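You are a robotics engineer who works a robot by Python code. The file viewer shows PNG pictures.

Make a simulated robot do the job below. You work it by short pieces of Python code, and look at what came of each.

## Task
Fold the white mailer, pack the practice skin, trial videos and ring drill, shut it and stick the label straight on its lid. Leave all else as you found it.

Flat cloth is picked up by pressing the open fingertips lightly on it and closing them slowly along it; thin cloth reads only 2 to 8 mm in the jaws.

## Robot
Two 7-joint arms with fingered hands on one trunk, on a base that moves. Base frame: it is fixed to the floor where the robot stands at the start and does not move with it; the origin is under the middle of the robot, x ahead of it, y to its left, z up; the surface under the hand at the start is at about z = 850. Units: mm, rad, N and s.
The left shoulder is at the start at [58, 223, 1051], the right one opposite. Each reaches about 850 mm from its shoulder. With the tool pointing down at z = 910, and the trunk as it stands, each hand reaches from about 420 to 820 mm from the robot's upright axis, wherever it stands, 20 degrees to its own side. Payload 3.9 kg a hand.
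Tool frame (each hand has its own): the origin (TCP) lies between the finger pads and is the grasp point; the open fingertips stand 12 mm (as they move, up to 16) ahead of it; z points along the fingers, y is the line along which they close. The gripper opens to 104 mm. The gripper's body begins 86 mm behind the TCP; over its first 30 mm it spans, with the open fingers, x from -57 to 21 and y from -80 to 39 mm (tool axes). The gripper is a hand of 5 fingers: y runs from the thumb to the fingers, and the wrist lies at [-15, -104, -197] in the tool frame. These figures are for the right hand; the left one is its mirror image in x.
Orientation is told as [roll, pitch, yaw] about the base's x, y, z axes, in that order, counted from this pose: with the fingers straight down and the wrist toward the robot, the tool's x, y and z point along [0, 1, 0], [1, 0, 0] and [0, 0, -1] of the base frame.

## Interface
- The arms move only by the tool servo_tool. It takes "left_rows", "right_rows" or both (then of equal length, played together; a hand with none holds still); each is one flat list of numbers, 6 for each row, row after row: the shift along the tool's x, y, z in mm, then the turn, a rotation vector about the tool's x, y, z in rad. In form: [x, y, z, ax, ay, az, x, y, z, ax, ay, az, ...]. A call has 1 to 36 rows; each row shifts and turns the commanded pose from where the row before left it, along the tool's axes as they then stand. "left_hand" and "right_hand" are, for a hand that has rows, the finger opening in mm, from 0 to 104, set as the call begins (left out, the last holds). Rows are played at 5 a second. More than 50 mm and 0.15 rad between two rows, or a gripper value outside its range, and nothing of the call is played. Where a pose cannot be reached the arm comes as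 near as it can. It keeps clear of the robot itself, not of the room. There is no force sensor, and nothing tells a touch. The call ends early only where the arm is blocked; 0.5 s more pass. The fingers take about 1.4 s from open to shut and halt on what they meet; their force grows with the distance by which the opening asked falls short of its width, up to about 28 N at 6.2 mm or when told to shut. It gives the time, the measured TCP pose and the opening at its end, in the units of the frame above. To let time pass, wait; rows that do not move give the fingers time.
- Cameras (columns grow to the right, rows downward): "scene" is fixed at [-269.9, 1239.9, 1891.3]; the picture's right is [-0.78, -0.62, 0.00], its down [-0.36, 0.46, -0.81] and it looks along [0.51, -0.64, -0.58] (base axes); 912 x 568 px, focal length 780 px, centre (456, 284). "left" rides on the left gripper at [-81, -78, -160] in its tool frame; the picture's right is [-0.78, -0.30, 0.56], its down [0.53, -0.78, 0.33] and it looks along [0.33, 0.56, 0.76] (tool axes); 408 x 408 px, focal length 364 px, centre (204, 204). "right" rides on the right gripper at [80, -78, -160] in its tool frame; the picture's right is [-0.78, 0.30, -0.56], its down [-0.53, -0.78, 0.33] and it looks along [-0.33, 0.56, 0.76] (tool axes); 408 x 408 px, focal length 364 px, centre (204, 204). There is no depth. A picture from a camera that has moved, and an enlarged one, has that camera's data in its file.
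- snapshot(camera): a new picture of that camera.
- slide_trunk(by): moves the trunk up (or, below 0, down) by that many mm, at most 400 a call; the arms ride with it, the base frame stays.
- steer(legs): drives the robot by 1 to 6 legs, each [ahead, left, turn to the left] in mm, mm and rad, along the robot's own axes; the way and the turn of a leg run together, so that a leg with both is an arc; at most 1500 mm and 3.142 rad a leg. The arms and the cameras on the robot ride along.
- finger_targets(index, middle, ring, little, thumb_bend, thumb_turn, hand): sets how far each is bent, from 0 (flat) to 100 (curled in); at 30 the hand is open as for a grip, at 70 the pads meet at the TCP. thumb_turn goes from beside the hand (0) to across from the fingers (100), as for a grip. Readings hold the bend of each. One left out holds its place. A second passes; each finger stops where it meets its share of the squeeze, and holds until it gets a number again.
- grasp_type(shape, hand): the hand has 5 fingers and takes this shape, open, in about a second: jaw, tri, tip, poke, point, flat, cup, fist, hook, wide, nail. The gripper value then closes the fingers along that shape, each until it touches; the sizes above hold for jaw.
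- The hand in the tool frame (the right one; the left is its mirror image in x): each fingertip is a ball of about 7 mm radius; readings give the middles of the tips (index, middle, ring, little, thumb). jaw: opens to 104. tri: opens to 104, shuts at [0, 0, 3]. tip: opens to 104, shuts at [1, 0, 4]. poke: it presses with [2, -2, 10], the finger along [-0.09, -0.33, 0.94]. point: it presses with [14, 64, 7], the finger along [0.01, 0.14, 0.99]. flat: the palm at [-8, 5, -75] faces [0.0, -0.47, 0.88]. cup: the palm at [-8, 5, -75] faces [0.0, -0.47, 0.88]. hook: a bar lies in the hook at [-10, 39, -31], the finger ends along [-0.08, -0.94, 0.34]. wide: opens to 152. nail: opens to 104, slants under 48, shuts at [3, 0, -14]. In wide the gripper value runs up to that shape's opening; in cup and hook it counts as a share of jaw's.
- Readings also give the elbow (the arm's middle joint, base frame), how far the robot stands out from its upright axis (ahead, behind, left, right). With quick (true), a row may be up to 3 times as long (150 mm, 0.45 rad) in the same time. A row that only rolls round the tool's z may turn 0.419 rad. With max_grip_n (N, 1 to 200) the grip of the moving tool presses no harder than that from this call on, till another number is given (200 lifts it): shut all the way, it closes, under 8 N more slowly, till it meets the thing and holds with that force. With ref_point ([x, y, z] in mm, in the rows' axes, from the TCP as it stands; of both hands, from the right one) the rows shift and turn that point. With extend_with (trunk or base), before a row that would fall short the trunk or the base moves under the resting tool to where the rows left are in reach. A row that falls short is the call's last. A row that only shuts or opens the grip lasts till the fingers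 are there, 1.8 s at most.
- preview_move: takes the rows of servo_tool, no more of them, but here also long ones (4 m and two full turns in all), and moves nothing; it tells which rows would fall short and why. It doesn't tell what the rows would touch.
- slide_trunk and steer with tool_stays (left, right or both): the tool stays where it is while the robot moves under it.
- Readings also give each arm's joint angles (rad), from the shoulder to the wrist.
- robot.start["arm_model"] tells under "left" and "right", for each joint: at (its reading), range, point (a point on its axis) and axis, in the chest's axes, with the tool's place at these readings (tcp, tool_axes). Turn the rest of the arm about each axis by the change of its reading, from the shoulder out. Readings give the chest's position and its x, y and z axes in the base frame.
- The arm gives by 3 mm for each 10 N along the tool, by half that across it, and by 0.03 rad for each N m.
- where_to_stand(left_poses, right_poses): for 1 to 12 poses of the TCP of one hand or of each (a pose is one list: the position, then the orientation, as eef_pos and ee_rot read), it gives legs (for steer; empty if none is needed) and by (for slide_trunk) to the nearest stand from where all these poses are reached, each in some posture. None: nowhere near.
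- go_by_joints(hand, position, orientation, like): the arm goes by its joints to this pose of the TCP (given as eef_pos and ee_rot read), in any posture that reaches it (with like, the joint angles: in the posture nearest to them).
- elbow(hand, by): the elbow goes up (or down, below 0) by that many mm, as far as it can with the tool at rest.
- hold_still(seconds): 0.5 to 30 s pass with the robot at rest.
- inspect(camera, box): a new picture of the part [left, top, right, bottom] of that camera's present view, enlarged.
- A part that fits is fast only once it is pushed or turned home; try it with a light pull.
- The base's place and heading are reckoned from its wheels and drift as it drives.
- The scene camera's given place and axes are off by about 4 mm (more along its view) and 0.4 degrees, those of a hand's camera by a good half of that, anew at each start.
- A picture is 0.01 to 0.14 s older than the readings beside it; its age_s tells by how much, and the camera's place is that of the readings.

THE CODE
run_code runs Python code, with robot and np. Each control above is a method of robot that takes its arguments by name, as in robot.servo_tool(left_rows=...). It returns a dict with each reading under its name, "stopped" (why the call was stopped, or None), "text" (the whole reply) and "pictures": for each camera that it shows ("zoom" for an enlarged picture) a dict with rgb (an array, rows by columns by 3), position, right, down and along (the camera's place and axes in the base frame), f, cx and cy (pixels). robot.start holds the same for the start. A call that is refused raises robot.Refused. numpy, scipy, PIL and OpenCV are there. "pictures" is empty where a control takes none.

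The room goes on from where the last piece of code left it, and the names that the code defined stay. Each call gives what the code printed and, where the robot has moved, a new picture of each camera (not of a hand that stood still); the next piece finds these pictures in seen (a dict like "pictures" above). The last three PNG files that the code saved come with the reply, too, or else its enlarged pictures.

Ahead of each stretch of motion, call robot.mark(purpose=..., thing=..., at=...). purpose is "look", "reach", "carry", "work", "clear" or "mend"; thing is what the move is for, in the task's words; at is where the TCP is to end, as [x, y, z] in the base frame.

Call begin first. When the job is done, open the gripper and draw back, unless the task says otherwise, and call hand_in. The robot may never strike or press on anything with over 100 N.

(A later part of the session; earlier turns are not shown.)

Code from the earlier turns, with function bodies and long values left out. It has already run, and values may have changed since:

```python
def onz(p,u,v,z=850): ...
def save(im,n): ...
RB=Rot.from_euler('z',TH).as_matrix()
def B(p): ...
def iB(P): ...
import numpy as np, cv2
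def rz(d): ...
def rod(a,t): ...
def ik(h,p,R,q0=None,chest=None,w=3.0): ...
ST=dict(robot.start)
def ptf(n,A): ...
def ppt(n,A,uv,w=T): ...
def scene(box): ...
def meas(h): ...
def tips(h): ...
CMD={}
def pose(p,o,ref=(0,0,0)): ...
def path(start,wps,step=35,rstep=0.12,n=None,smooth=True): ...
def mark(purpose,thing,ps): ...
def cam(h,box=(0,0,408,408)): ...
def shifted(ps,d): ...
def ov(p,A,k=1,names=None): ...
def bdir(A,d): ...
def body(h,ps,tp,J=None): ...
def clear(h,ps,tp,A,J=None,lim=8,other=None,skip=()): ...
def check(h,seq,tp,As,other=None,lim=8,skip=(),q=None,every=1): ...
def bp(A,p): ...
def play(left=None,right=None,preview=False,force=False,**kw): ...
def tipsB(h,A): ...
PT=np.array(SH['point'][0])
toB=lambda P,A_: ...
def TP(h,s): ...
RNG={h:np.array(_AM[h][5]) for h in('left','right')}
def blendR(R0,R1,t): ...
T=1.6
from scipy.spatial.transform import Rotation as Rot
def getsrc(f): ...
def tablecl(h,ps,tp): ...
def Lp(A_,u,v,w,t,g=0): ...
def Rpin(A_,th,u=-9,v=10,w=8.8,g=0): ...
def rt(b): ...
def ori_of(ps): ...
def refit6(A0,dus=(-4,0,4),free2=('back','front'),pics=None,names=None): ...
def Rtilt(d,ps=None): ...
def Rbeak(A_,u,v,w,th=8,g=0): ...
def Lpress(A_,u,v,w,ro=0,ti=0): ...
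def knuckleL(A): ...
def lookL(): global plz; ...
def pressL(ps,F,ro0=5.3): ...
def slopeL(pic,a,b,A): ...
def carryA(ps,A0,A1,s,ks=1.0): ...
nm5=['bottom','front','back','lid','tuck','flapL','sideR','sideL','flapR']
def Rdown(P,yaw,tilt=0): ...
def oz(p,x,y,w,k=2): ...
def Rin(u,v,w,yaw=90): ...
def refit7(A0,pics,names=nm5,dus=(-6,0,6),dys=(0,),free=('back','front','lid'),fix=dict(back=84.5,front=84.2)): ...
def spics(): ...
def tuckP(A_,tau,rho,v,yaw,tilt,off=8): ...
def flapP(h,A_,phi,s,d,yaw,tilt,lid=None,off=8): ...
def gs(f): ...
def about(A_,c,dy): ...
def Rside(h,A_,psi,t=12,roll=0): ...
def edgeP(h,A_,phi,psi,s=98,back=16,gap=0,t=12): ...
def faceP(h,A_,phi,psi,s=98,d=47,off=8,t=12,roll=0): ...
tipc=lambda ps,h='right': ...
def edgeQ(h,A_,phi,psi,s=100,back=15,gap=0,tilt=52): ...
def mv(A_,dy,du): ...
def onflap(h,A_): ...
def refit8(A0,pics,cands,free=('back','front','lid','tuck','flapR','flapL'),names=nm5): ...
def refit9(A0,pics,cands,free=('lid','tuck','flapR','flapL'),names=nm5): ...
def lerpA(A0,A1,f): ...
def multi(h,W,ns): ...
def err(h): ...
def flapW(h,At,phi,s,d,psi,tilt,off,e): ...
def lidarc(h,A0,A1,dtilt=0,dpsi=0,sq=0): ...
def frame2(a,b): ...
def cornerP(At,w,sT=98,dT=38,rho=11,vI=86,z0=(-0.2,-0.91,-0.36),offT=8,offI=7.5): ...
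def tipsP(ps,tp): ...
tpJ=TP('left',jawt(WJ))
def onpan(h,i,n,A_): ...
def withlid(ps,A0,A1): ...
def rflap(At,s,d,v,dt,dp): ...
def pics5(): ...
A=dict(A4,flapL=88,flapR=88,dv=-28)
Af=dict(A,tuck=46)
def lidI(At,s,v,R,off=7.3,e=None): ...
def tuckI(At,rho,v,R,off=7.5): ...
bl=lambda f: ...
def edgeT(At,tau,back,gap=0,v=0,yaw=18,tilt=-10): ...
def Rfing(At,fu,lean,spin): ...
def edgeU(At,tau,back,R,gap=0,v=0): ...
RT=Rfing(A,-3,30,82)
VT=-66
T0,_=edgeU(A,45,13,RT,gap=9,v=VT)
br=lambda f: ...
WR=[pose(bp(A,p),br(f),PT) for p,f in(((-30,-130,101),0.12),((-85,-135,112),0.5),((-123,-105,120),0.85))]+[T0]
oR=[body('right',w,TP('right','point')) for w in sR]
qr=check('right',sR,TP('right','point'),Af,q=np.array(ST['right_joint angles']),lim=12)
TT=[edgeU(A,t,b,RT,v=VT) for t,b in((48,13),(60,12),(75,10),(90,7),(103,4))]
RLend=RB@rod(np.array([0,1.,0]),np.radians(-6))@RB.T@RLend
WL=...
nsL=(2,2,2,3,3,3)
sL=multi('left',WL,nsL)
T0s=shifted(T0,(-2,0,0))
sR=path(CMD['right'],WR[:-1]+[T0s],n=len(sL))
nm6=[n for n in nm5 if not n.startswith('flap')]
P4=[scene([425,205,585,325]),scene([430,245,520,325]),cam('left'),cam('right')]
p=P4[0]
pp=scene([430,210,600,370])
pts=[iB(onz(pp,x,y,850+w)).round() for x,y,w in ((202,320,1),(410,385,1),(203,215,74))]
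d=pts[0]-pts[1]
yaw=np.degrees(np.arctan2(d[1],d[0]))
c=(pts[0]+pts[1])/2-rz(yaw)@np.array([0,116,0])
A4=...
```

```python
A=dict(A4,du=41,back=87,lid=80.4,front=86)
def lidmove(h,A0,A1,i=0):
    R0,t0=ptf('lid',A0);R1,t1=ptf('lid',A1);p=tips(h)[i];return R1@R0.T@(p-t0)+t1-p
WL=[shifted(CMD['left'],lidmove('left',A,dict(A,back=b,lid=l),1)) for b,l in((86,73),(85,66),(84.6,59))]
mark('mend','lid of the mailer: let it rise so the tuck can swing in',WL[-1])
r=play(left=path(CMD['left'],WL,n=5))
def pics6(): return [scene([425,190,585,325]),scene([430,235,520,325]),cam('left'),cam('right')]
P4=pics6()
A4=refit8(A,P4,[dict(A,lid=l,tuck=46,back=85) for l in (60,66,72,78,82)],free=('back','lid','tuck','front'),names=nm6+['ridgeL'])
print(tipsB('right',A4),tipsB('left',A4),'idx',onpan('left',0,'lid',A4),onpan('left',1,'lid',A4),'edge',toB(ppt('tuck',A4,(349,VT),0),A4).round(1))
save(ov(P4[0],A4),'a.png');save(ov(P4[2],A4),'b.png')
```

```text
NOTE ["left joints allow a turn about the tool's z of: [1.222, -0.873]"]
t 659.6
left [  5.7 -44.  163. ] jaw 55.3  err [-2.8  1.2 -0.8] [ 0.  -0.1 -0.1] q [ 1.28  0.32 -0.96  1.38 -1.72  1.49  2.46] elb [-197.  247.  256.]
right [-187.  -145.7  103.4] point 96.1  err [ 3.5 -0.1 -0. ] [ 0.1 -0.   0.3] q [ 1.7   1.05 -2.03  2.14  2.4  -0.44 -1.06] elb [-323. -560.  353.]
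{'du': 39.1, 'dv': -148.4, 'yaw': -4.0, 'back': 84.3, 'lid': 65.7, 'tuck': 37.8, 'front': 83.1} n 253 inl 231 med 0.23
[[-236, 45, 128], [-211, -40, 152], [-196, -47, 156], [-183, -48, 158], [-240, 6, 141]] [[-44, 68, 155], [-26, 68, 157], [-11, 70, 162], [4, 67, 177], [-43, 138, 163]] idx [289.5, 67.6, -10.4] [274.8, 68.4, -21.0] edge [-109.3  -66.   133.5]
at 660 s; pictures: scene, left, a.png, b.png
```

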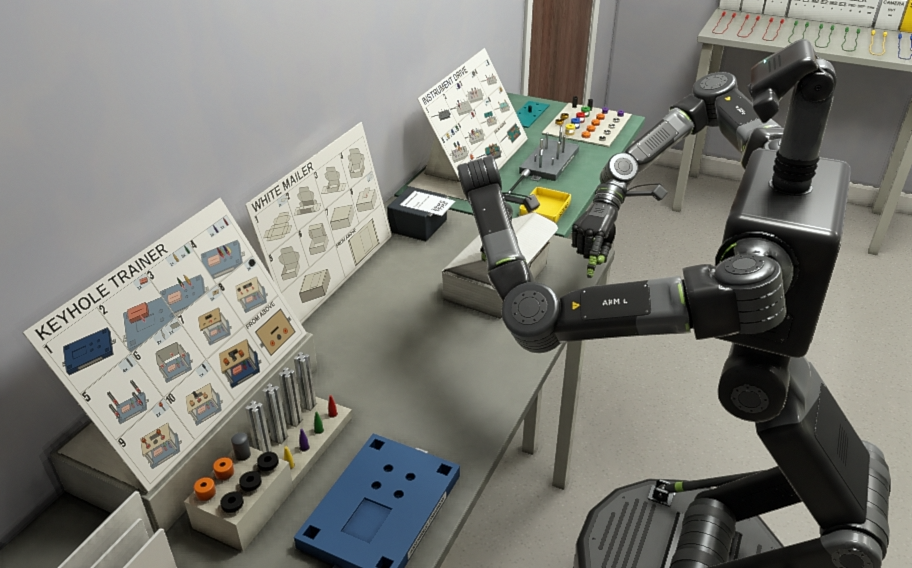

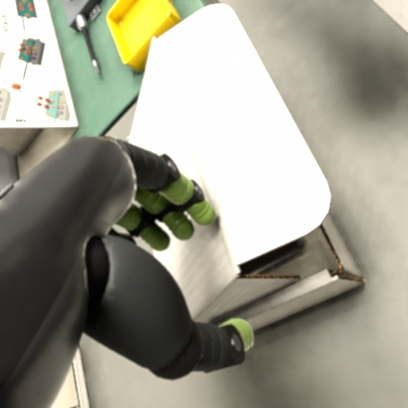

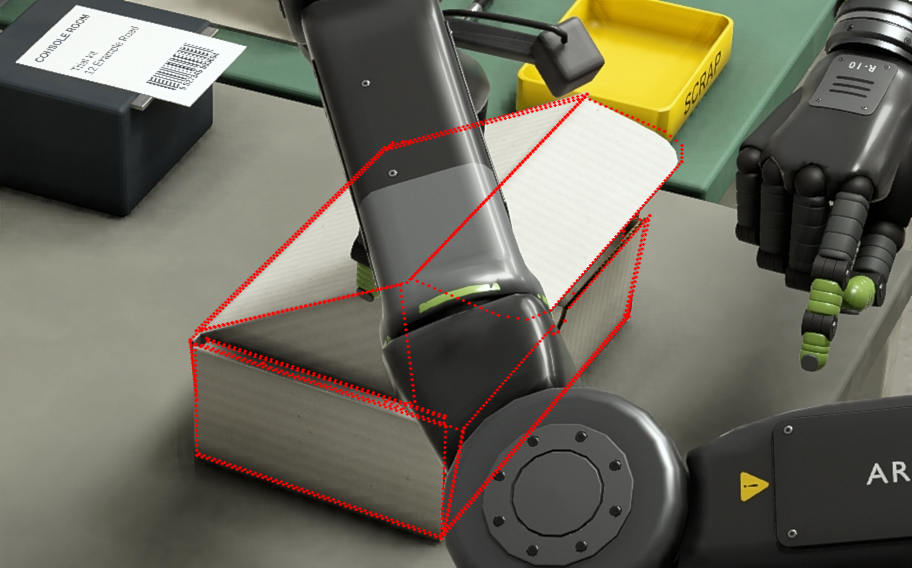

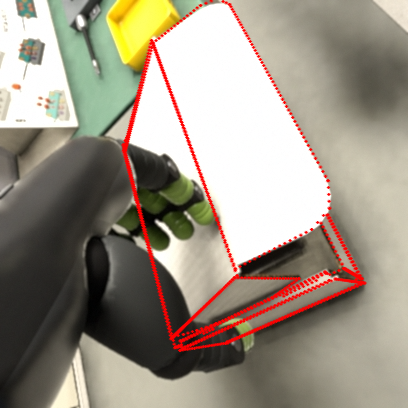

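```python
A=dict(A4,tuck=41,lid=66.5,back=84.3,flapL=88,flapR=88,front=84)
qL=np.array(ST['left_joint angles']);qR=np.array(ST['right_joint angles'])
for v in (40,10,-20,-50):
  for psi in (90,78):
    R=pose((0,0,0),(A['yaw']-psi,-5-(90-psi)*0.8,0))[1];R=RB@rod(np.array([0,1.,0]),np.radians(-6))@RB.T@R
    ps=lidI(dict(A,lid=62),58,v,R,7.3,e=np.zeros(3));q,e,J=ik('left',ps[0],ps[1],qL)
    print(v,psi,round(e),q.round(2),clear('left',ps,tpJ,dict(A,lid=62),J,6),play(left=path(CMD['left'],[ps]),preview=True))
for v in (-66,-30,0,30):
  for lean,spin in ((30,82),(15,60),(5,40),(0,25)):
        R=Rfing(A,-3,lean,spin);ok=True;txt=[]
        for tau,b in((44,13),(103,4)):
            ps,a=edgeU(dict(A,lid=62),tau,b,R,v=v);q=qR
            for s_ in path(CMD['right'],[ps],n=5): q,e,J=ik('right',s_[0],s_[1],q)
            m=np.min(np.minimum(q-RNG['right'][:,0],RNG['right'][:,1]-q))
            c=[x for x in clear('right',ps,TP('right','point'),a,J,5) if not x.startswith('idx-tuck')]
            txt.append((round(e),round(float(m),2),c))
        print(v,lean,spin,round(np.degrees(Rot.from_matrix(CMD['right'][1].T@R).magnitude())),txt,q.round(1))
```

```text
PREVIEW: every row is in reach

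40 90 0 [ 1.46  0.08 -1.25  0.72 -1.45  1.31  2.04] ['idx-lid:0'] True
PREVIEW: every row is in reach

40 78 0 [ 1.5   0.08 -1.34  0.84 -1.6   1.29  2.41] ['idx-lid:0'] True
PREVIEW: every row is in reach

10 90 0 [ 1.48  0.   -1.27  0.65 -1.45  1.29  2.04] ['idx-lid:0'] True
PREVIEW: every row is in reach

10 78 0 [ 1.52 -0.   -1.36  0.77 -1.59  1.28  2.42] ['idx-lid:0'] True
PREVIEW: every row is in reach

-20 90 0 [ 1.49 -0.09 -1.29  0.55 -1.44  1.27  2.04] ['idx-lid:0'] True
PREVIEW: every row is in reach

-20 78 0 [ 1.53 -0.1  -1.38  0.66 -1.58  1.26  2.41] ['idx-lid:0'] True
PREVIEW: every row is in reach

-50 90 0 [ 1.52 -0.21 -1.31  0.4  -1.41  1.26  1.99] ['idx-lid:0'] True
PREVIEW: every row is in reach

-50 78 0 [ 1.55 -0.21 -1.4   0.52 -1.55  1.25  2.38] ['idx-lid:0'] True
-66 30 82 4 [(0, 0.74, []), (0, 0.7, [])] [ 0.8  0.8 -0.6  1.4  1.9 -1.3 -1.1]
-66 15 60 30 [(0, 0.57, []), (0, 0.77, [])] [ 1.   1.  -1.1  1.7  1.7 -1.  -0.4]
-66 5 40 53 [(0, 0.38, []), (0, 0.55, [])] [ 1.3  1.  -1.3  2.   1.3 -1.1  0.3]
-66 0 25 69 [(0, 0.29, []), (0, 0.45, [])] [ 1.4  1.  -1.4  2.1  1.1 -1.3  0.8]
-30 30 82 4 [(0, 0.8, ['mid-tuck:-10', 'ring-tuck:-10', 'lit-tuck:-10']), (0, 0.76, ['ring-lid:0', 'lit-lid:-5', 'palm-lid:-9', 'mid-tuck:-9', 'ring-tuck:3', 'palm-tuck:-10', 'mid-flapR:-2', 'ring-flapR:-6', 'lit-flapR:-10', 'palm-flapR:-12'])] [ 0.8  0.7 -0.7  1.4  1.9 -1.2 -1. ]
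-30 15 60 30 [(0, 0.55, ['ring-tuck:2']), (0, 0.75, ['ring-lid:-0', 'lit-lid:-4', 'palm-lid:-4', 'ring-tuck:-2', 'lit-tuck:-1', 'palm-tuck:-4', 'lit-flapR:-2', 'palm-flapR:0'])] [ 1.1  0.9 -1.1  1.8  1.6 -1.  -0.3]
-30 5 40 53 [(0, 0.38, []), (0, 0.55, [])] [ 1.3  0.9 -1.3  2.   1.3 -1.1  0.4]
-30 0 25 69 [(0, 0.31, []), (0, 0.47, [])] [ 1.4  0.8 -1.5  2.   1.1 -1.3  0.9]
0 30 82 4 [(0, 0.82, ['mid-tuck:-10', 'ring-tuck:-10', 'lit-tuck:-10', 'thumb-tuck:1']), (0, 0.8, ['ring-lid:0', 'lit-lid:-8', 'palm-lid:-16', 'mid-tuck:-9', 'ring-tuck:3', 'thumb-tuck:3', 'palm-tuck:-10', 'ring-flapR:4', 'lit-flapR:3', 'palm-flapR:-15'])] [ 0.8  0.7 -0.7  1.4  1.8 -1.2 -1. ]
0 15 60 30 [(0, 0.55, ['mid-tuck:4', 'ring-tuck:-1']), (0, 0.75, ['ring-lid:-0', 'lit-lid:-9', 'palm-lid:-11', 'ring-tuck:-2', 'lit-tuck:-10', 'palm-tuck:-11', 'palm-flapR:2'])] [ 1.1  0.9 -1.2  1.8  1.6 -1.  -0.2]
0 5 40 53 [(0, 0.39, []), (0, 0.56, [])] [ 1.3  0.8 -1.4  1.9  1.2 -1.1  0.5]
0 0 25 69 [(0, 0.34, []), (0, 0.5, [])] [ 1.4  0.8 -1.5  2.   1.1 -1.3  0.9]
30 30 82 4 [(0, 0.81, ['mid-tuck:-10', 'ring-tuck:-10', 'lit-tuck:-10', 'thumb-tuck:0']), (0, 0.85, ['ring-lid:0', 'lit-lid:-8', 'palm-lid:-16', 'wrist-lid:-13', 'mid-tuck:-9', 'ring-tuck:3', 'thumb-tuck:3', 'palm-tuck:-15', 'wrist-tuck:-9', 'palm-flapR:-15', 'wrist-flapR:-8'])] [ 0.8  0.6 -0.8  1.5  1.8 -1.2 -0.9]
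30 15 60 30 [(0, 0.55, ['mid-tuck:4', 'ring-tuck:-1']), (0, 0.75, ['ring-lid:-0', 'lit-lid:-9', 'palm-lid:-11', 'ring-tuck:-2', 'lit-tuck:-10', 'palm-tuck:-11'])] [ 1.1  0.8 -1.2  1.8  1.5 -1.  -0.1]
30 5 40 53 [(0, 0.41, []), (0, 0.59, [])] [ 1.3  0.8 -1.4  1.9  1.2 -1.1  0.6]
30 0 25 69 [(0, 0.38, []), (0, 0.53, [])] [ 1.5  0.7 -1.5  2.   1.1 -1.3  1. ]
at 660 s; pictures: scene
```

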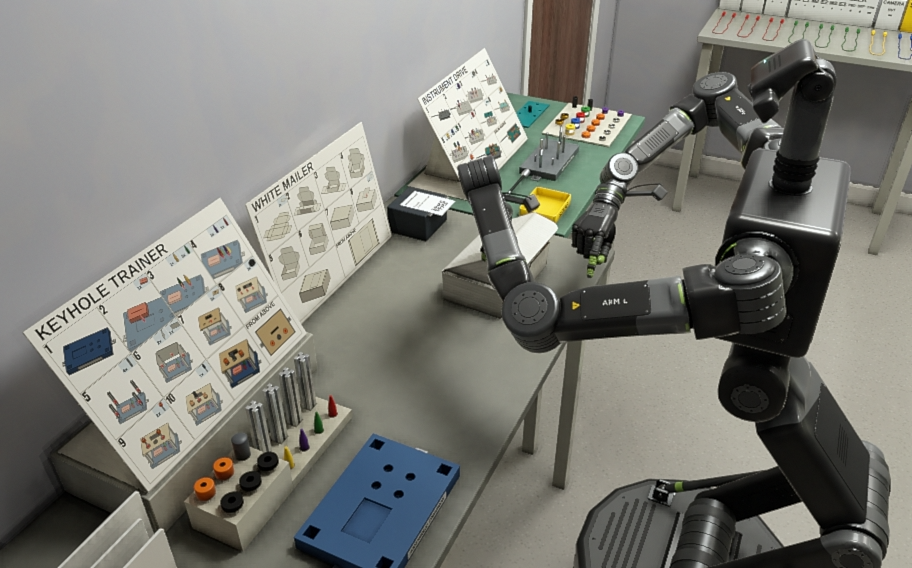

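```python
RL2=pose((0,0,0),(A['yaw']-82,-11,0))[1];RL2=RB@rod(np.array([0,1.,0]),np.radians(-6))@RB.T@RL2
A35=dict(A,lid=60.7)
e0=np.array([-2.5,0.5,-0.5])
L1=lidI(A35,58,-40,RL2,7.3,e=e0)
Lm=lidI(A35,105,20,blendR(CMD['left'][1],RL2,0.6),20,e=e0)
sL=path(CMD['left'],[Lm,L1],n=8)
RT=Rfing(A,-3,30,82)
T0,_=edgeU(A,41,14,RT,gap=7,v=VT);T0s=shifted(T0,-err('right'))
sR=path(CMD['right'],[shifted(T0s,bdir(A,(-25,8,0))),T0s],n=8)
check('left',sL,tpJ,A,q=qL,lim=8,other=[body('right',w,TP('right','point')) for w in sR])
check('right',sR,TP('right','point'),A,q=qR,lim=12,every=2)
mark('reach','tuck flap of the mailer',T0s)
r=play(left=sL,right=sR)
P4=pics6()
A4=refit8(A,P4,[dict(A,lid=l,tuck=t) for l,t in ((66.5,41),(65,44),(64,44))],free=('back','lid','tuck','front'),names=nm6+['ridgeL'])
print(tipsB('right',A4),tipsB('left',A4),'idx',onpan('left',0,'lid',A4),onpan('left',1,'lid',A4),'edge',toB(ppt('tuck',A4,(349,VT),0),A4).round(1))
save(ov(P4[0],A4),'a.png');save(ov(P4[2],A4),'b.png');save(ov(P4[3],A4),'c.png')
```

```text
0  [ 1.5  0.3 -1.3  1.3 -1.5  1.3  2.4] elb [-187.  245.  316.] 
1  [ 1.6  0.3 -1.5  1.2 -1.3  1.2  2.4] elb [-181.  228.  348.] 
2  [ 1.7  0.2 -1.6  1.1 -1.3  1.1  2.4] elb [-178.  206.  362.] 
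3  [ 1.7  0.1 -1.6  1.  -1.2  1.1  2.4] elb [-175.  184.  365.] 
4  [ 1.7  0.1 -1.6  0.9 -1.2  1.2  2.3] elb [-174.  162.  362.] 
5  [ 1.6  0.  -1.6  0.8 -1.3  1.2  2.3] elb [-174.  138.  355.] 
6  [ 1.6 -0.1 -1.6  0.7 -1.3  1.2  2.3] elb [-176.  113.  346.] 
7  [ 1.6 -0.2 -1.5  0.5 -1.3  1.2  2.3] elb [-181.   85.  338.] idx-lid:8
0  [ 1.2  1.1 -1.5  2.1  2.1 -0.7 -0.9] elb [-353. -578.  286.] 
2  [ 0.7  1.1 -0.9  2.   2.  -0.9 -0.9] elb [-384. -575.  228.] 
4  [ 0.5  1.  -0.6  1.9  1.9 -1.1 -0.9] elb [-391. -557.  185.] 
6  [ 0.6  0.9 -0.5  1.8  1.9 -1.2 -0.9] elb [-379. -543.  171.] 
7  [ 0.6  0.9 -0.5  1.7  1.9 -1.3 -0.9] elb [-366. -536.  172.] idx-tuck:8
NOTE ["left joints allow a turn about the tool's z of: [0.0, -0.349]", "right joints allow a turn about the tool's z of: [0.698, -2.443]"]
t 662.4
left [  74.9 -158.1  121.2] jaw 55.3  err [-1.8 -0.5 -2.8] [ 0.  -0.  -0.2] q [ 1.49 -0.15 -1.23  0.6  -1.67  1.29  2.3 ] elb [-182.   94.  311.]
right [ -88.1 -257.5   89.6] point 96.1  err [ 3.1 -0.6 -1.6] [ 0.2  0.2 -0.1] q [ 1.5   1.12 -1.78  1.7   2.58 -0.83 -1.34] elb [-338. -574.  322.]
{'du': 38.6, 'dv': -147.0, 'yaw': -4.1, 'back': 85.5, 'lid': 63.6, 'tuck': 44.5, 'front': 83.5} n 233 inl 197 med 0.14
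[[-125, -61, 114], [-106, -148, 139], [-91, -155, 142], [-79, -157, 144], [-131, -100, 128]] [[36, -42, 110], [54, -40, 112], [69, -38, 117], [84, -41, 131], [31, 27, 125]] idx [196.4, -41.9, -11.1] [181.9, -39.8, -21.9] edge [-108.4  -66.   128.9]
at 662 s; pictures: scene, right, left, a.png, b.png, c.png
```

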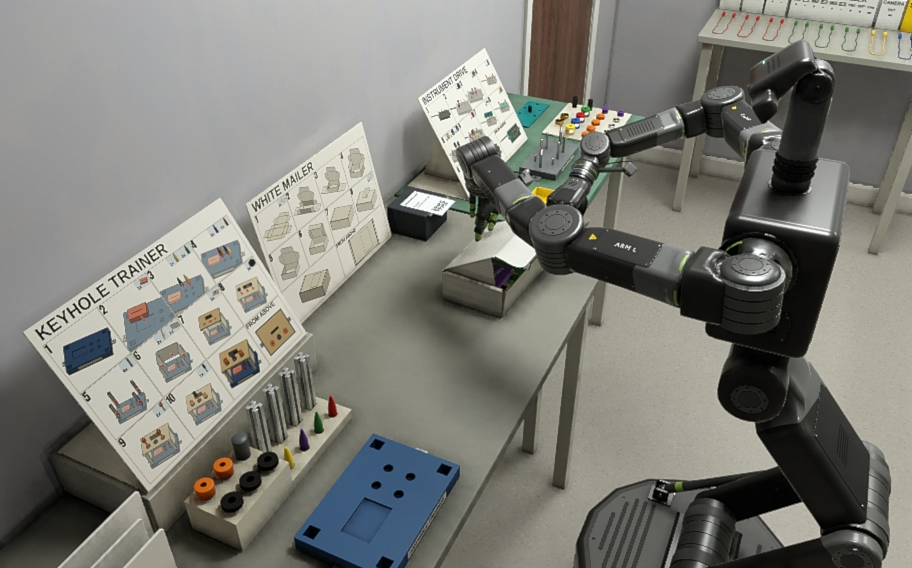

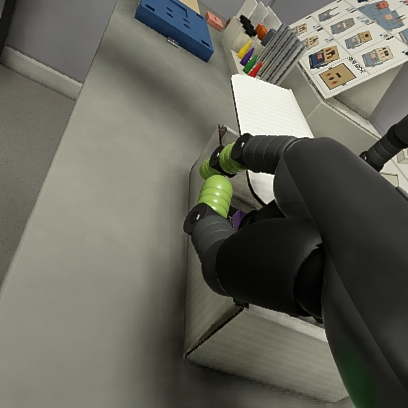

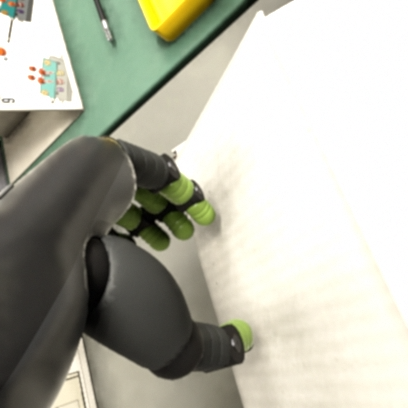

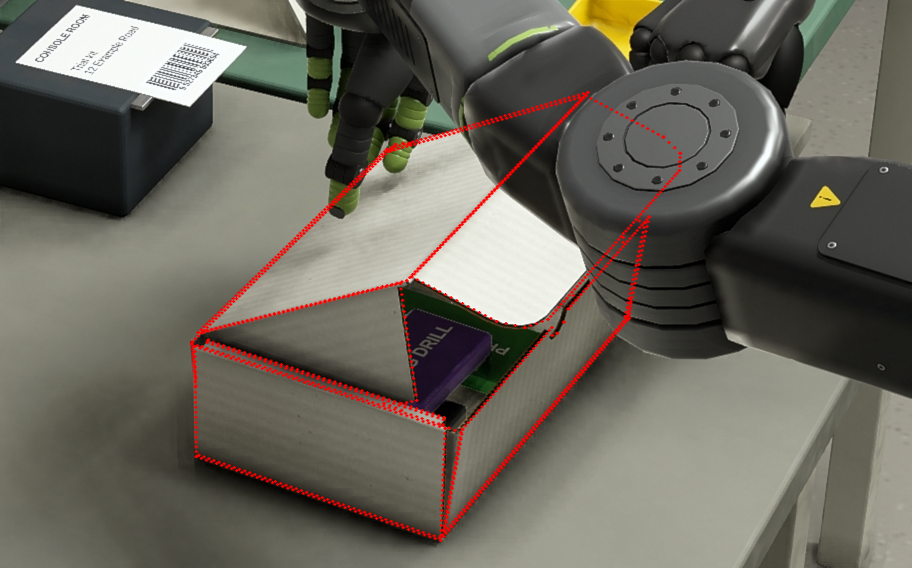

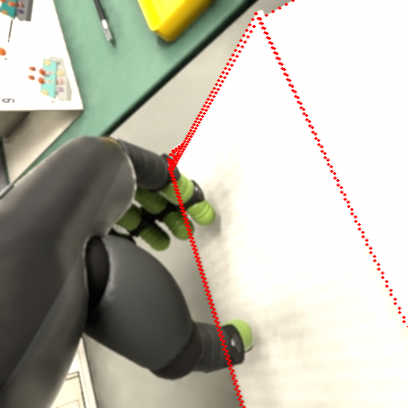

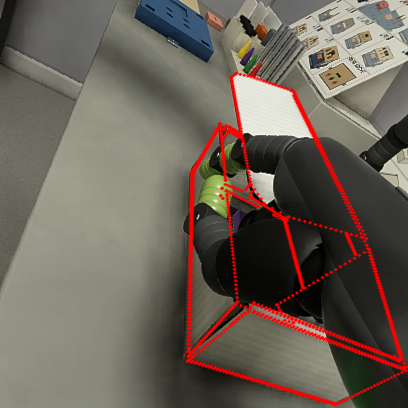

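```python
A=dict(A4);A35=dict(A,lid=60.2,back=85);eR=err('right');print(eR)
TT=[edgeU(A,45,11,RT,v=VT,gap=0)]+[edgeU(A35,t,b,RT,v=VT,gap=-0.5) for t,b in((56,11),(66,10.5),(77,10))]
W_=[shifted(t[0],-eR) for t in TT]
print([toB(tipc(w)+eR,A).round().tolist() for w in [CMD['right']]+W_])
mark('work','tuck flap of the mailer',W_[-1])
r=play(right=multi('right',W_,(2,2,1,2)))
P4=pics6()
A4=refit8(A,P4,[dict(A,lid=l,tuck=t,du=A['du']+du) for l,t,du in ((60,77,0),(63,72,0),(60,68,6),(62,60,12),(65,72,3))],free=('back','lid','tuck','front'),names=nm6+['ridgeL'])
print(tipsB('right',A4),tipsB('left',A4),'idx',onpan('left',0,'lid',A4),'edge',toB(ppt('tuck',A4,(349,VT),0),A4).round(1))
save(ov(P4[0],A4),'a.png');save(ov(P4[3],A4),'c.png')
```

```text
[ 2.25262704 -0.2991013  -1.66122161]
[[-125.0, -61.0, 114.0], [-117.0, -61.0, 119.0], [-108.0, -61.0, 119.0], [-103.0, -61.0, 109.0], [-96.0, -61.0, 99.0]]
NOTE ["right joints allow a turn about the tool's z of: [0.698, -2.269]"]
t 664.3
left [  74.8 -157.7  122.8] jaw 55.2  err [-2.  -0.1 -1.2] [-0.1 -0.1 -0.1] q [ 1.49 -0.15 -1.23  0.6  -1.67  1.28  2.3 ] elb [-181.   93.  310.]
right [ -58.9 -258.5   75.3] point 0.0  err [ 3.5  0.6 -0.9] [0.4 0.2 0.3] q [ 1.37  1.05 -1.63  1.56  2.53 -0.91 -1.35] elb [-323. -558.  302.]
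{'du': 46.4, 'dv': -146.9, 'yaw': -1.8, 'back': 85.2, 'lid': 63.0, 'tuck': 64.7, 'front': 83.9} n 302 inl 254 med 0.23
[[-105, -55, 99], [-90, -144, 124], [-76, -152, 128], [-63, -155, 129], [-114, -95, 113]] [[28, -44, 113], [45, -42, 114], [60, -41, 118], [75, -44, 133], [24, 26, 126]] idx [205.1, -43.7, -8.0] edge [-98.2 -66.  110.2]
at 664 s; pictures: scene, right, a.png, c.png
```

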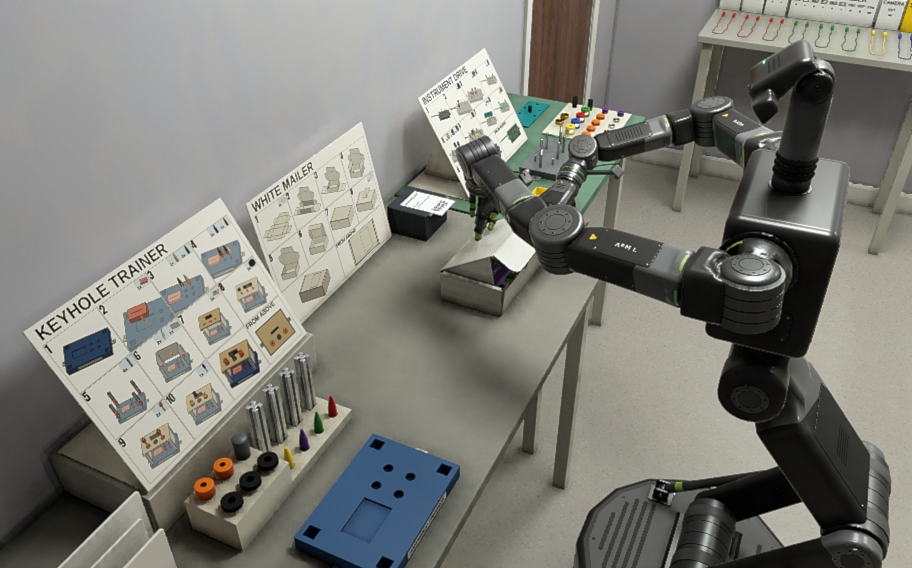

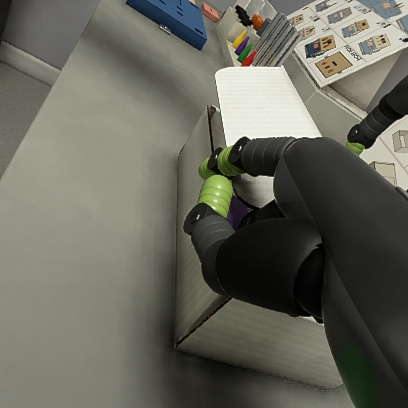

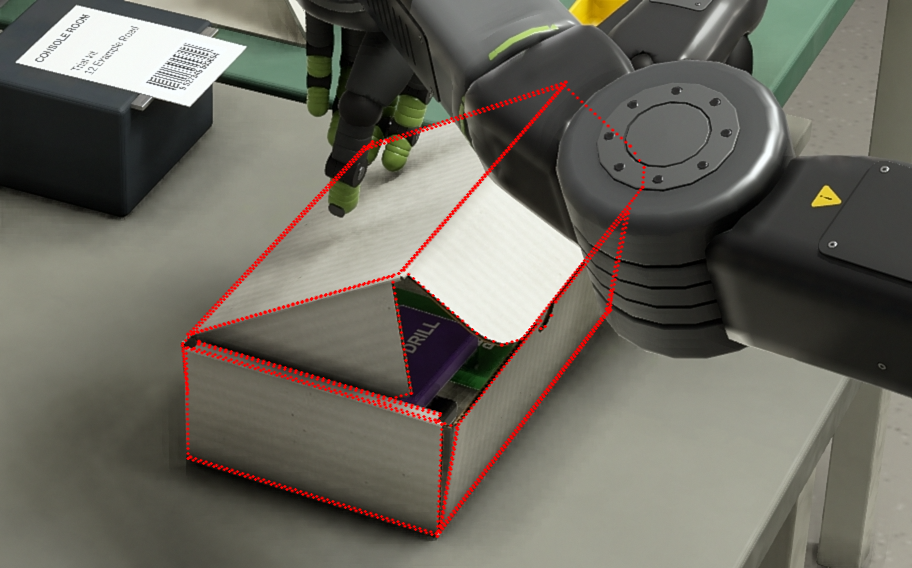

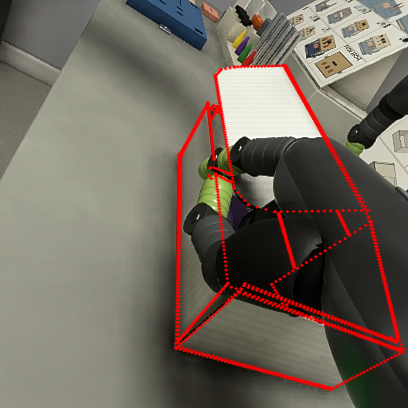

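```python
A=dict(A4);eR=err('right');print(eR)
RT=CMD['right'][1]
W_=[pose(bp(A,(u,-56,w))-eR,RT,PT) for u,w in((-96,95.5),(-86,89),(-78,85),(-71.5,83))]
L2=shifted(CMD['left'],(0.8,0,2))
mark('work','tuck flap of the mailer',W_[-1])
r=play(right=multi('right',W_,(2,2,2,2)),left=path(CMD['left'],[L2],n=4))
P4=pics6()
A4=refit8(A,P4,[dict(A,lid=l,tuck=t,du=A['du']+du) for l,t,du in ((60.5,103,0),(63,100,2),(62,95,6),(65,88,12),(68,80,18))],free=('back','lid','tuck','front'),names=nm6+['ridgeL'])
print(tipsB('right',A4),tipsB('left',A4),'idx',onpan('left',0,'lid',A4),'edge',toB(ppt('tuck',A4,(349,VT),0),A4).round(1),'front top in',toB(ppt('front',A4,(-143,VT),T),A4).round(1))
save(ov(P4[0],A4),'a.png');save(ov(P4[3],A4),'c.png')
```

```text
[ 3.11807083  1.79693826 -1.19169862]
NOTE ["left joints allow a turn about the tool's z of: [0.0, -0.349]", "right joints allow a turn about the tool's z of: [0.698, -1.92]"]
t 666.4
left [  76.  -156.7  126.9] jaw 55.0  err [-1.5  0.9  0.9] [-0.1 -0.1  0.1] q [ 1.54 -0.14 -1.35  0.6  -1.53  1.25  2.31] elb [-176.   98.  324.]
right [ -27.1 -259.7   58.1] point 96.2  err [ 1.7  1.1 -1.8] [0.1 0.  0.5] q [ 1.31  0.94 -1.55  1.38  2.51 -0.98 -1.38] elb [-298. -539.  277.]
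{'du': 49.7, 'dv': -145.1, 'yaw': -0.7, 'back': 86.2, 'lid': 59.8, 'tuck': 96.9, 'front': 84.1} n 274 inl 244 med 0.15
[[-78, -57, 82], [-65, -145, 108], [-50, -152, 111], [-38, -156, 113], [-87, -95, 96]] [[24, -46, 117], [42, -44, 118], [57, -43, 123], [72, -46, 137], [23, 25, 131]] idx [210.5, -45.7, -7.3] edge [-71.1 -66.   91.1] front top in [-78. -66.  73.]
at 666 s; pictures: scene, right, left, a.png, c.png
```

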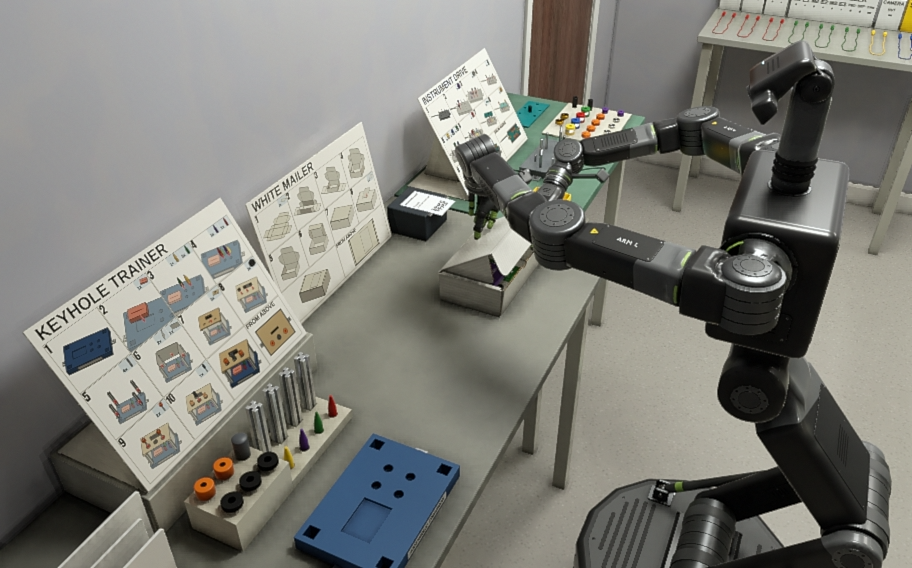

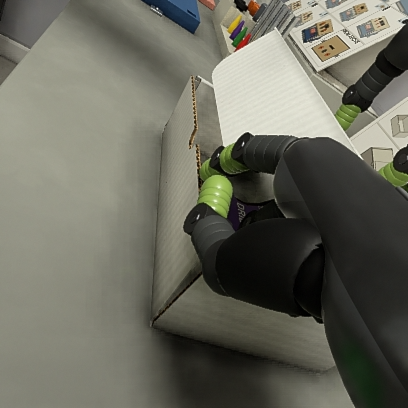

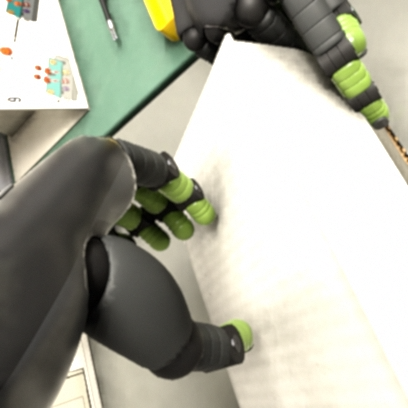

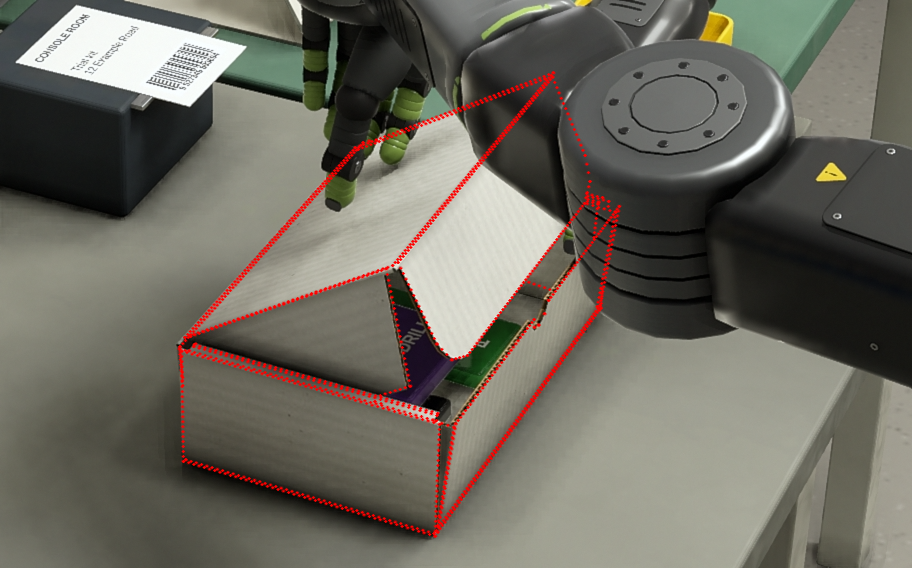

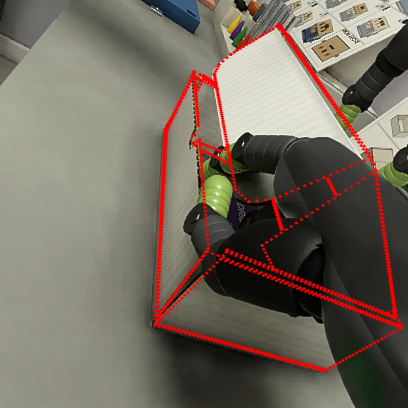

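```python
A=dict(A4)
R1=shifted(CMD['right'],bdir(A,(7.5,0,0.8)))
WL=[shifted(CMD['left'],lidmove('left',A,dict(A,lid=l))+np.array([du,0,dw])) for l,du,dw in((62.5,0.5,-0.5),(67,1,-1.2),(73,1.5,-2))]
print([toB(iB(w[0])-iB(CMD['left'][0])+tips('left')[0],A).round().tolist() for w in WL])
mark('work','lid of the mailer, tuck going in',WL[-1])
r=play(right=path(CMD['right'],[R1],n=3),left=multi('left',WL,(3,2,3)))
P4=pics6()
A4=refit8(A,P4,[dict(A,lid=l,tuck=t,du=A['du']+du,back=b) for l,t,du,b in ((73,98,0,86),(71,98,2,86),(68,99,0,88),(66,100,3,86),(71,96,-2,90))],free=('back','lid','tuck','front'),names=nm6+['ridgeL'])
print(tipsB('right',A4),tipsB('left',A4),'idx',onpan('left',0,'lid',A4),'edge',toB(ppt('tuck',A4,(349,VT),0),A4).round(1),'front top in',toB(ppt('front',A4,(-143,VT),T),A4).round(1))
save(ov(P4[0],A4),'a.png');save(P4[1]['rgb'],'b.png');save(ov(P4[3],A4),'c.png')
```

```text
[[22.0, -46.0, 114.0], [20.0, -46.0, 109.0], [17.0, -46.0, 102.0]]
NOTE ["left joints allow a turn about the tool's z of: [0.175, -0.349]", "right joints allow a turn about the tool's z of: [0.698, -1.92]"]
t 668.5
left [  71.7 -157.5  117.2] jaw 54.6  err [ 1.5 -0.   6.3] [-1.1 -0.4  0.4] q [ 1.53 -0.09 -1.42  0.68 -1.48  1.19  2.34] elb [-173.  109.  323.]
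right [ -23.6 -259.9   57.3] point 0.0  err [-2.4  1.  -3.4] [0.4 0.  0.5] q [ 1.3   0.92 -1.54  1.34  2.52 -1.   -1.39] elb [-295. -538.  276.]
{'du': 50.0, 'dv': -143.6, 'yaw': -0.3, 'back': 86.6, 'lid': 67.7, 'tuck': 98.3, 'front': 84.4} n 269 inl 236 med 0.17
[[-75, -56, 84], [-61, -147, 107], [-48, -152, 109], [-36, -157, 112], [-85, -96, 95]] [[19, -47, 107], [37, -46, 109], [52, -45, 114], [67, -49, 128], [18, 22, 120]] idx [208.4, -47.0, -5.7] edge [-71.2 -66.   69.2] front top in [-77.7 -66.   73. ]
at 668 s; pictures: scene, right, left, a.png, b.png, c.png
```

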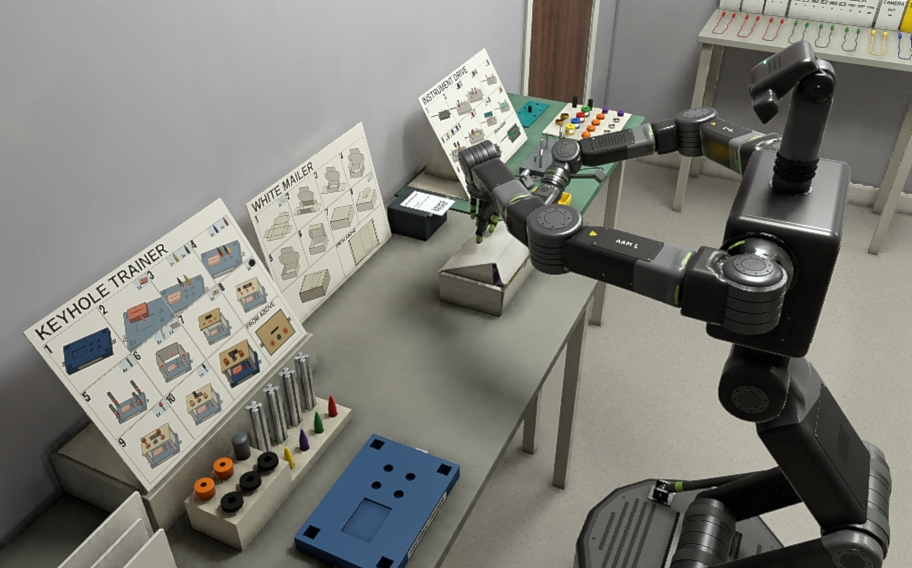

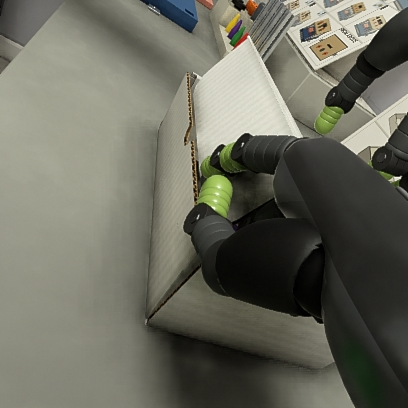

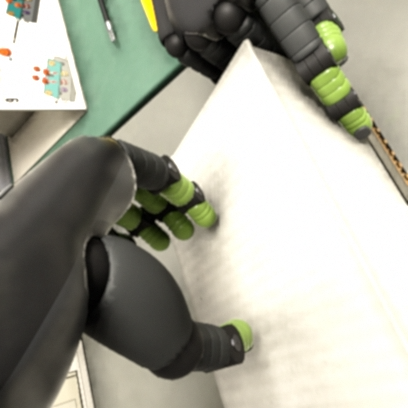

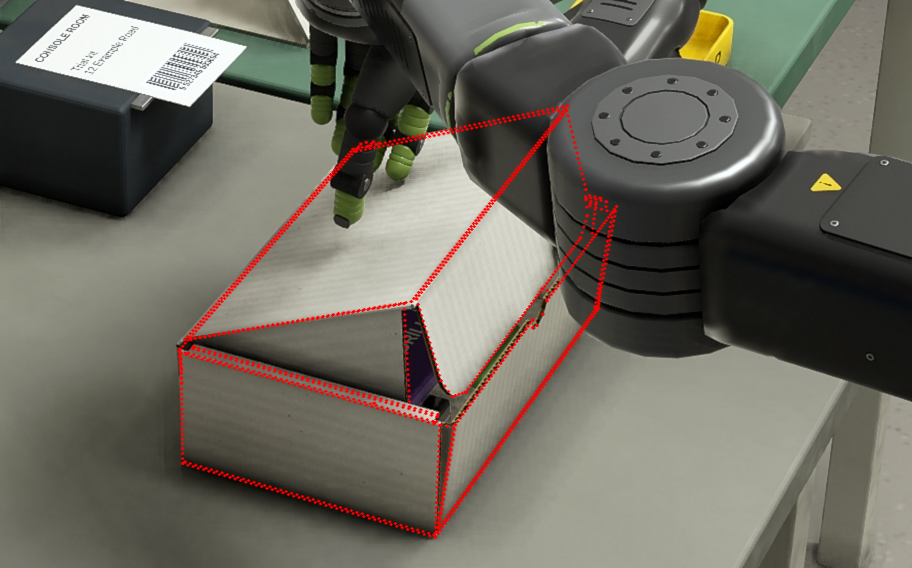

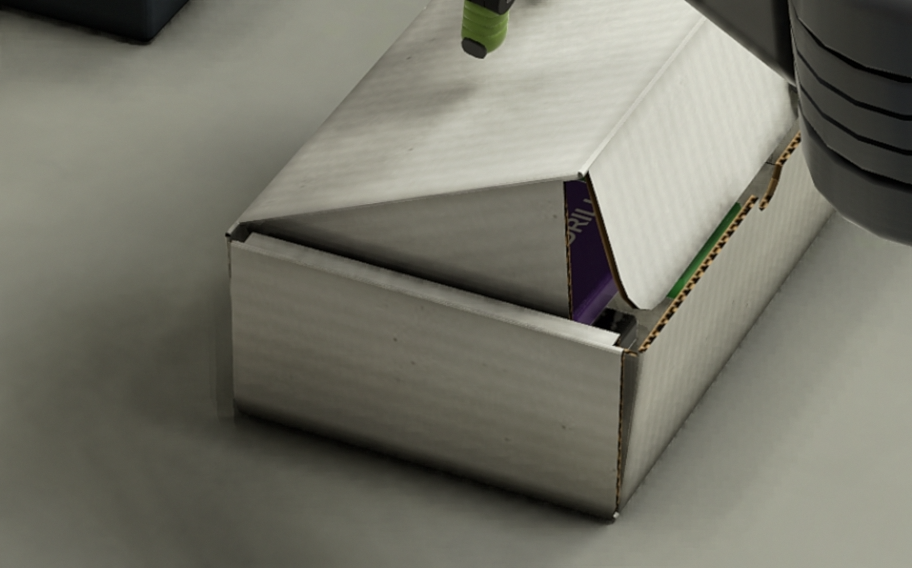

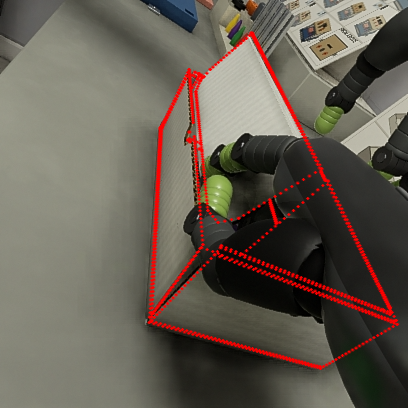

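```python
A=dict(A4)
tpRm=(B(tips('right'))-meas('right')[0])@meas('right')[1];print(tpRm.round(1))
print(clear('right',meas('right'),tpRm,A,None,10));print(clear('left',meas('left'),(B(tips('left'))-meas('left')[0])@meas('left')[1],A,None,10))
save(cam('left',(180,0,408,200))['rgb'],'a.png');save(cam('right',(130,40,330,260))['rgb'],'b.png')
print(ST['right_bend'],ST['left_bend'])
```

```text
[[ 13.9  64.5  -1.2]
 [-10.9  -7.3 -58.2]
 [-25.   -8.4 -61.8]
 [-37.1 -10.1 -67.1]
 [ 18.4  30.4 -26.9]]
['idx-front:3', 'thumb-front:6', 'idx-tuck:1', 'mid-earFR:6', 'thumb-earFR:9', 'mid-sideR:2', 'ring-sideR:8', 'thumb-sideR:10', 'mid-ridgeR:2', 'ring-ridgeR:8', 'mid-innerR:6']
['idx-lid:-1', 'mid-lid:8', 'thumb-lid:9']
[28.0, 100.0, 100.0, 100.0, 99.0, 87.0] [49.0, 49.0, 49.0, 49.0, 50.0, 100.0]
at 668 s; pictures: a.png, b.png
```

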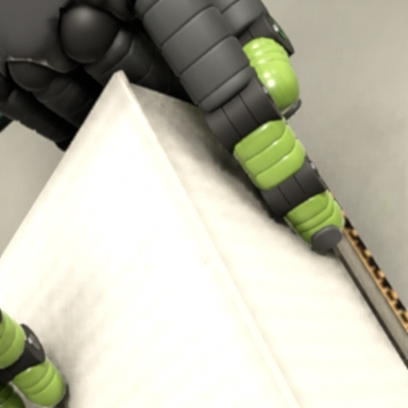

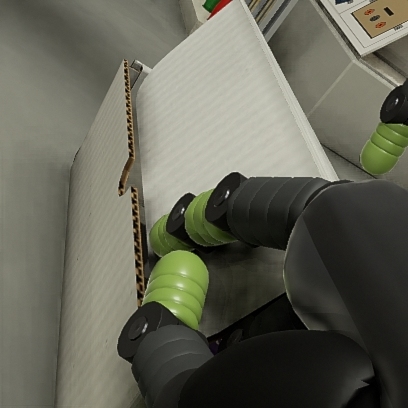

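```python
R1=shifted(CMD['right'],bdir(A,(-3,-20,3)))
mark('work','lid of the mailer, tuck going in',R1)
r=play(right=path(CMD['right'],[R1],n=4))
P4=pics6()
A4=refit8(A,P4,[dict(A,lid=l,tuck=t,du=A['du']+du,back=b) for l,t,du,b in ((73,96,0,86),(71,96,0,87),(68,97,0,87),(75,94,0,86))],free=('back','lid','tuck','front'),names=nm6+['ridgeL'])
print(tipsB('right',A4),tipsB('left',A4),'idx',onpan('left',0,'lid',A4),'edge',toB(ppt('tuck',A4,(349,VT),0),A4).round(1),'front top in',toB(ppt('front',A4,(-143,VT),T),A4).round(1))
save(ov(P4[0],A4),'a.png');save(P4[1]['rgb'],'b.png');save(cam('right',(100,20,340,280))['rgb'],'c.png')
```

```text
NOTE ["right joints allow a turn about the tool's z of: [0.873, -1.92]"]
t 669.8
left [  70.7 -156.2  112.6] jaw 56.1  err [0.6 1.3 1.7] [-0.2 -0.2  0.1] q [ 1.53 -0.1  -1.43  0.68 -1.48  1.19  2.34] elb [-176.  109.  322.]
right [ -19.4 -279.1   61.9] point 0.0  err [ 5.   1.8 -1.8] [0.2 0.1 0.2] q [ 1.3   0.95 -1.52  1.32  2.52 -1.04 -1.4 ] elb [-300. -539.  280.]
{'du': 49.8, 'dv': -143.1, 'yaw': 0.4, 'back': 85.6, 'lid': 70.2, 'tuck': 95.1, 'front': 85.0} n 243 inl 217 med 0.23
[[-70, -76, 87], [-60, -166, 111], [-45, -171, 113], [-33, -177, 116], [-81, -115, 100]] [[17, -49, 102], [36, -46, 104], [51, -45, 108], [66, -49, 123], [18, 23, 116]] idx [208.5, -48.5, -1.6] edge [-73.5 -66.   66.3] front top in [-77.  -66.   73.1]
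at 670 s; pictures: scene, right, left, a.png, b.png, c.png
```

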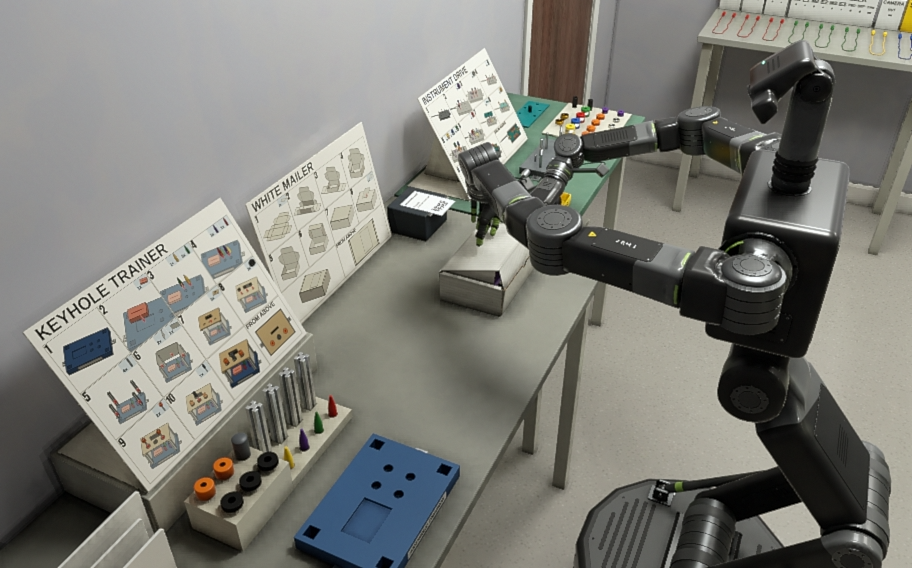

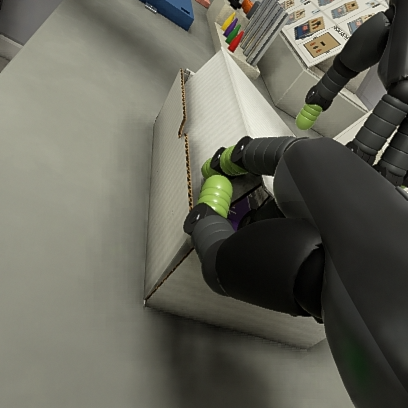

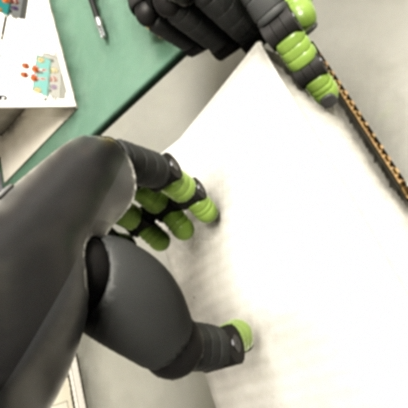

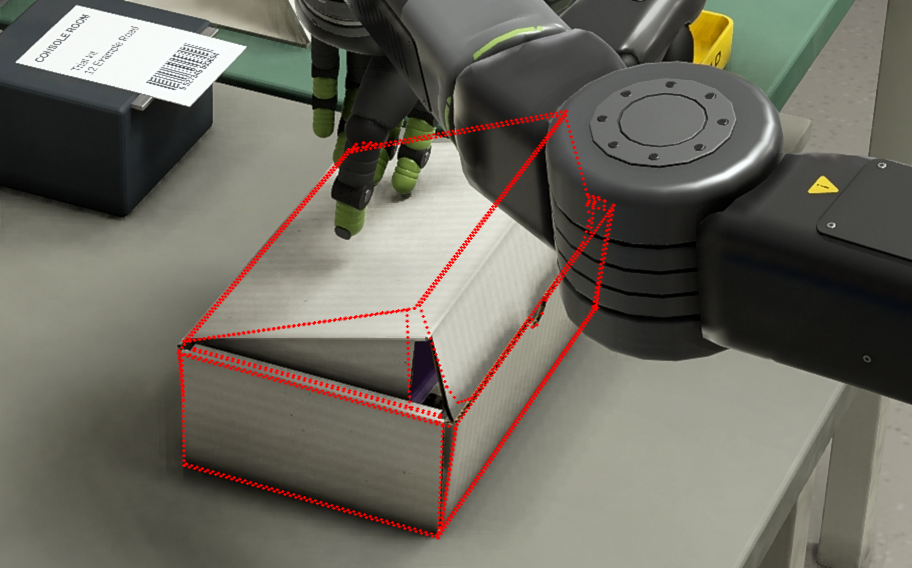

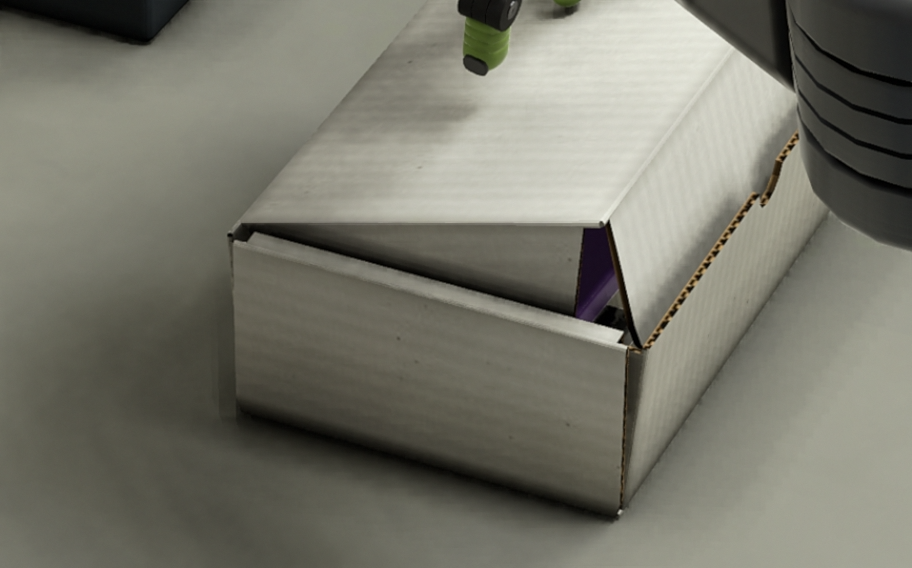

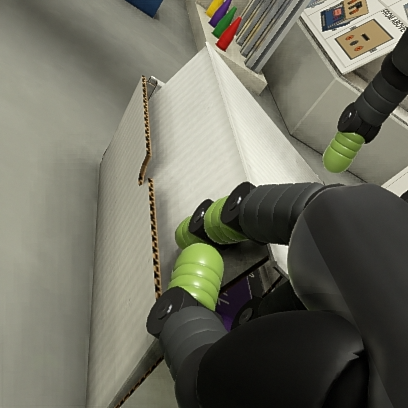

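```python
A5=refit8(A4,P4,[dict(A4,lid=l,tuck=t,back=b) for l,t,b in ((77,92,85.5),(76,93,85.5),(78,92,85),(75,93,87))],free=('back','lid','tuck','front'),names=['lid','tuck','back','front','sideL','bottom'])
print('idx',onpan('left',0,'lid',A5),'edge',toB(ppt('tuck',A5,(349,VT),0),A5).round(1))
A=dict(A5);save(ov(P4[0],A),'a.png')
```

```text
{'du': 50.8, 'dv': -143.1, 'yaw': 0.7, 'back': 86.8, 'lid': 76.6, 'tuck': 93.8, 'front': 84.5} n 172 inl 164 med 0.23
idx [207.5, -48.6, -10.3] edge [-74.3 -66.   47. ]
at 670 s; pictures: a.png
```

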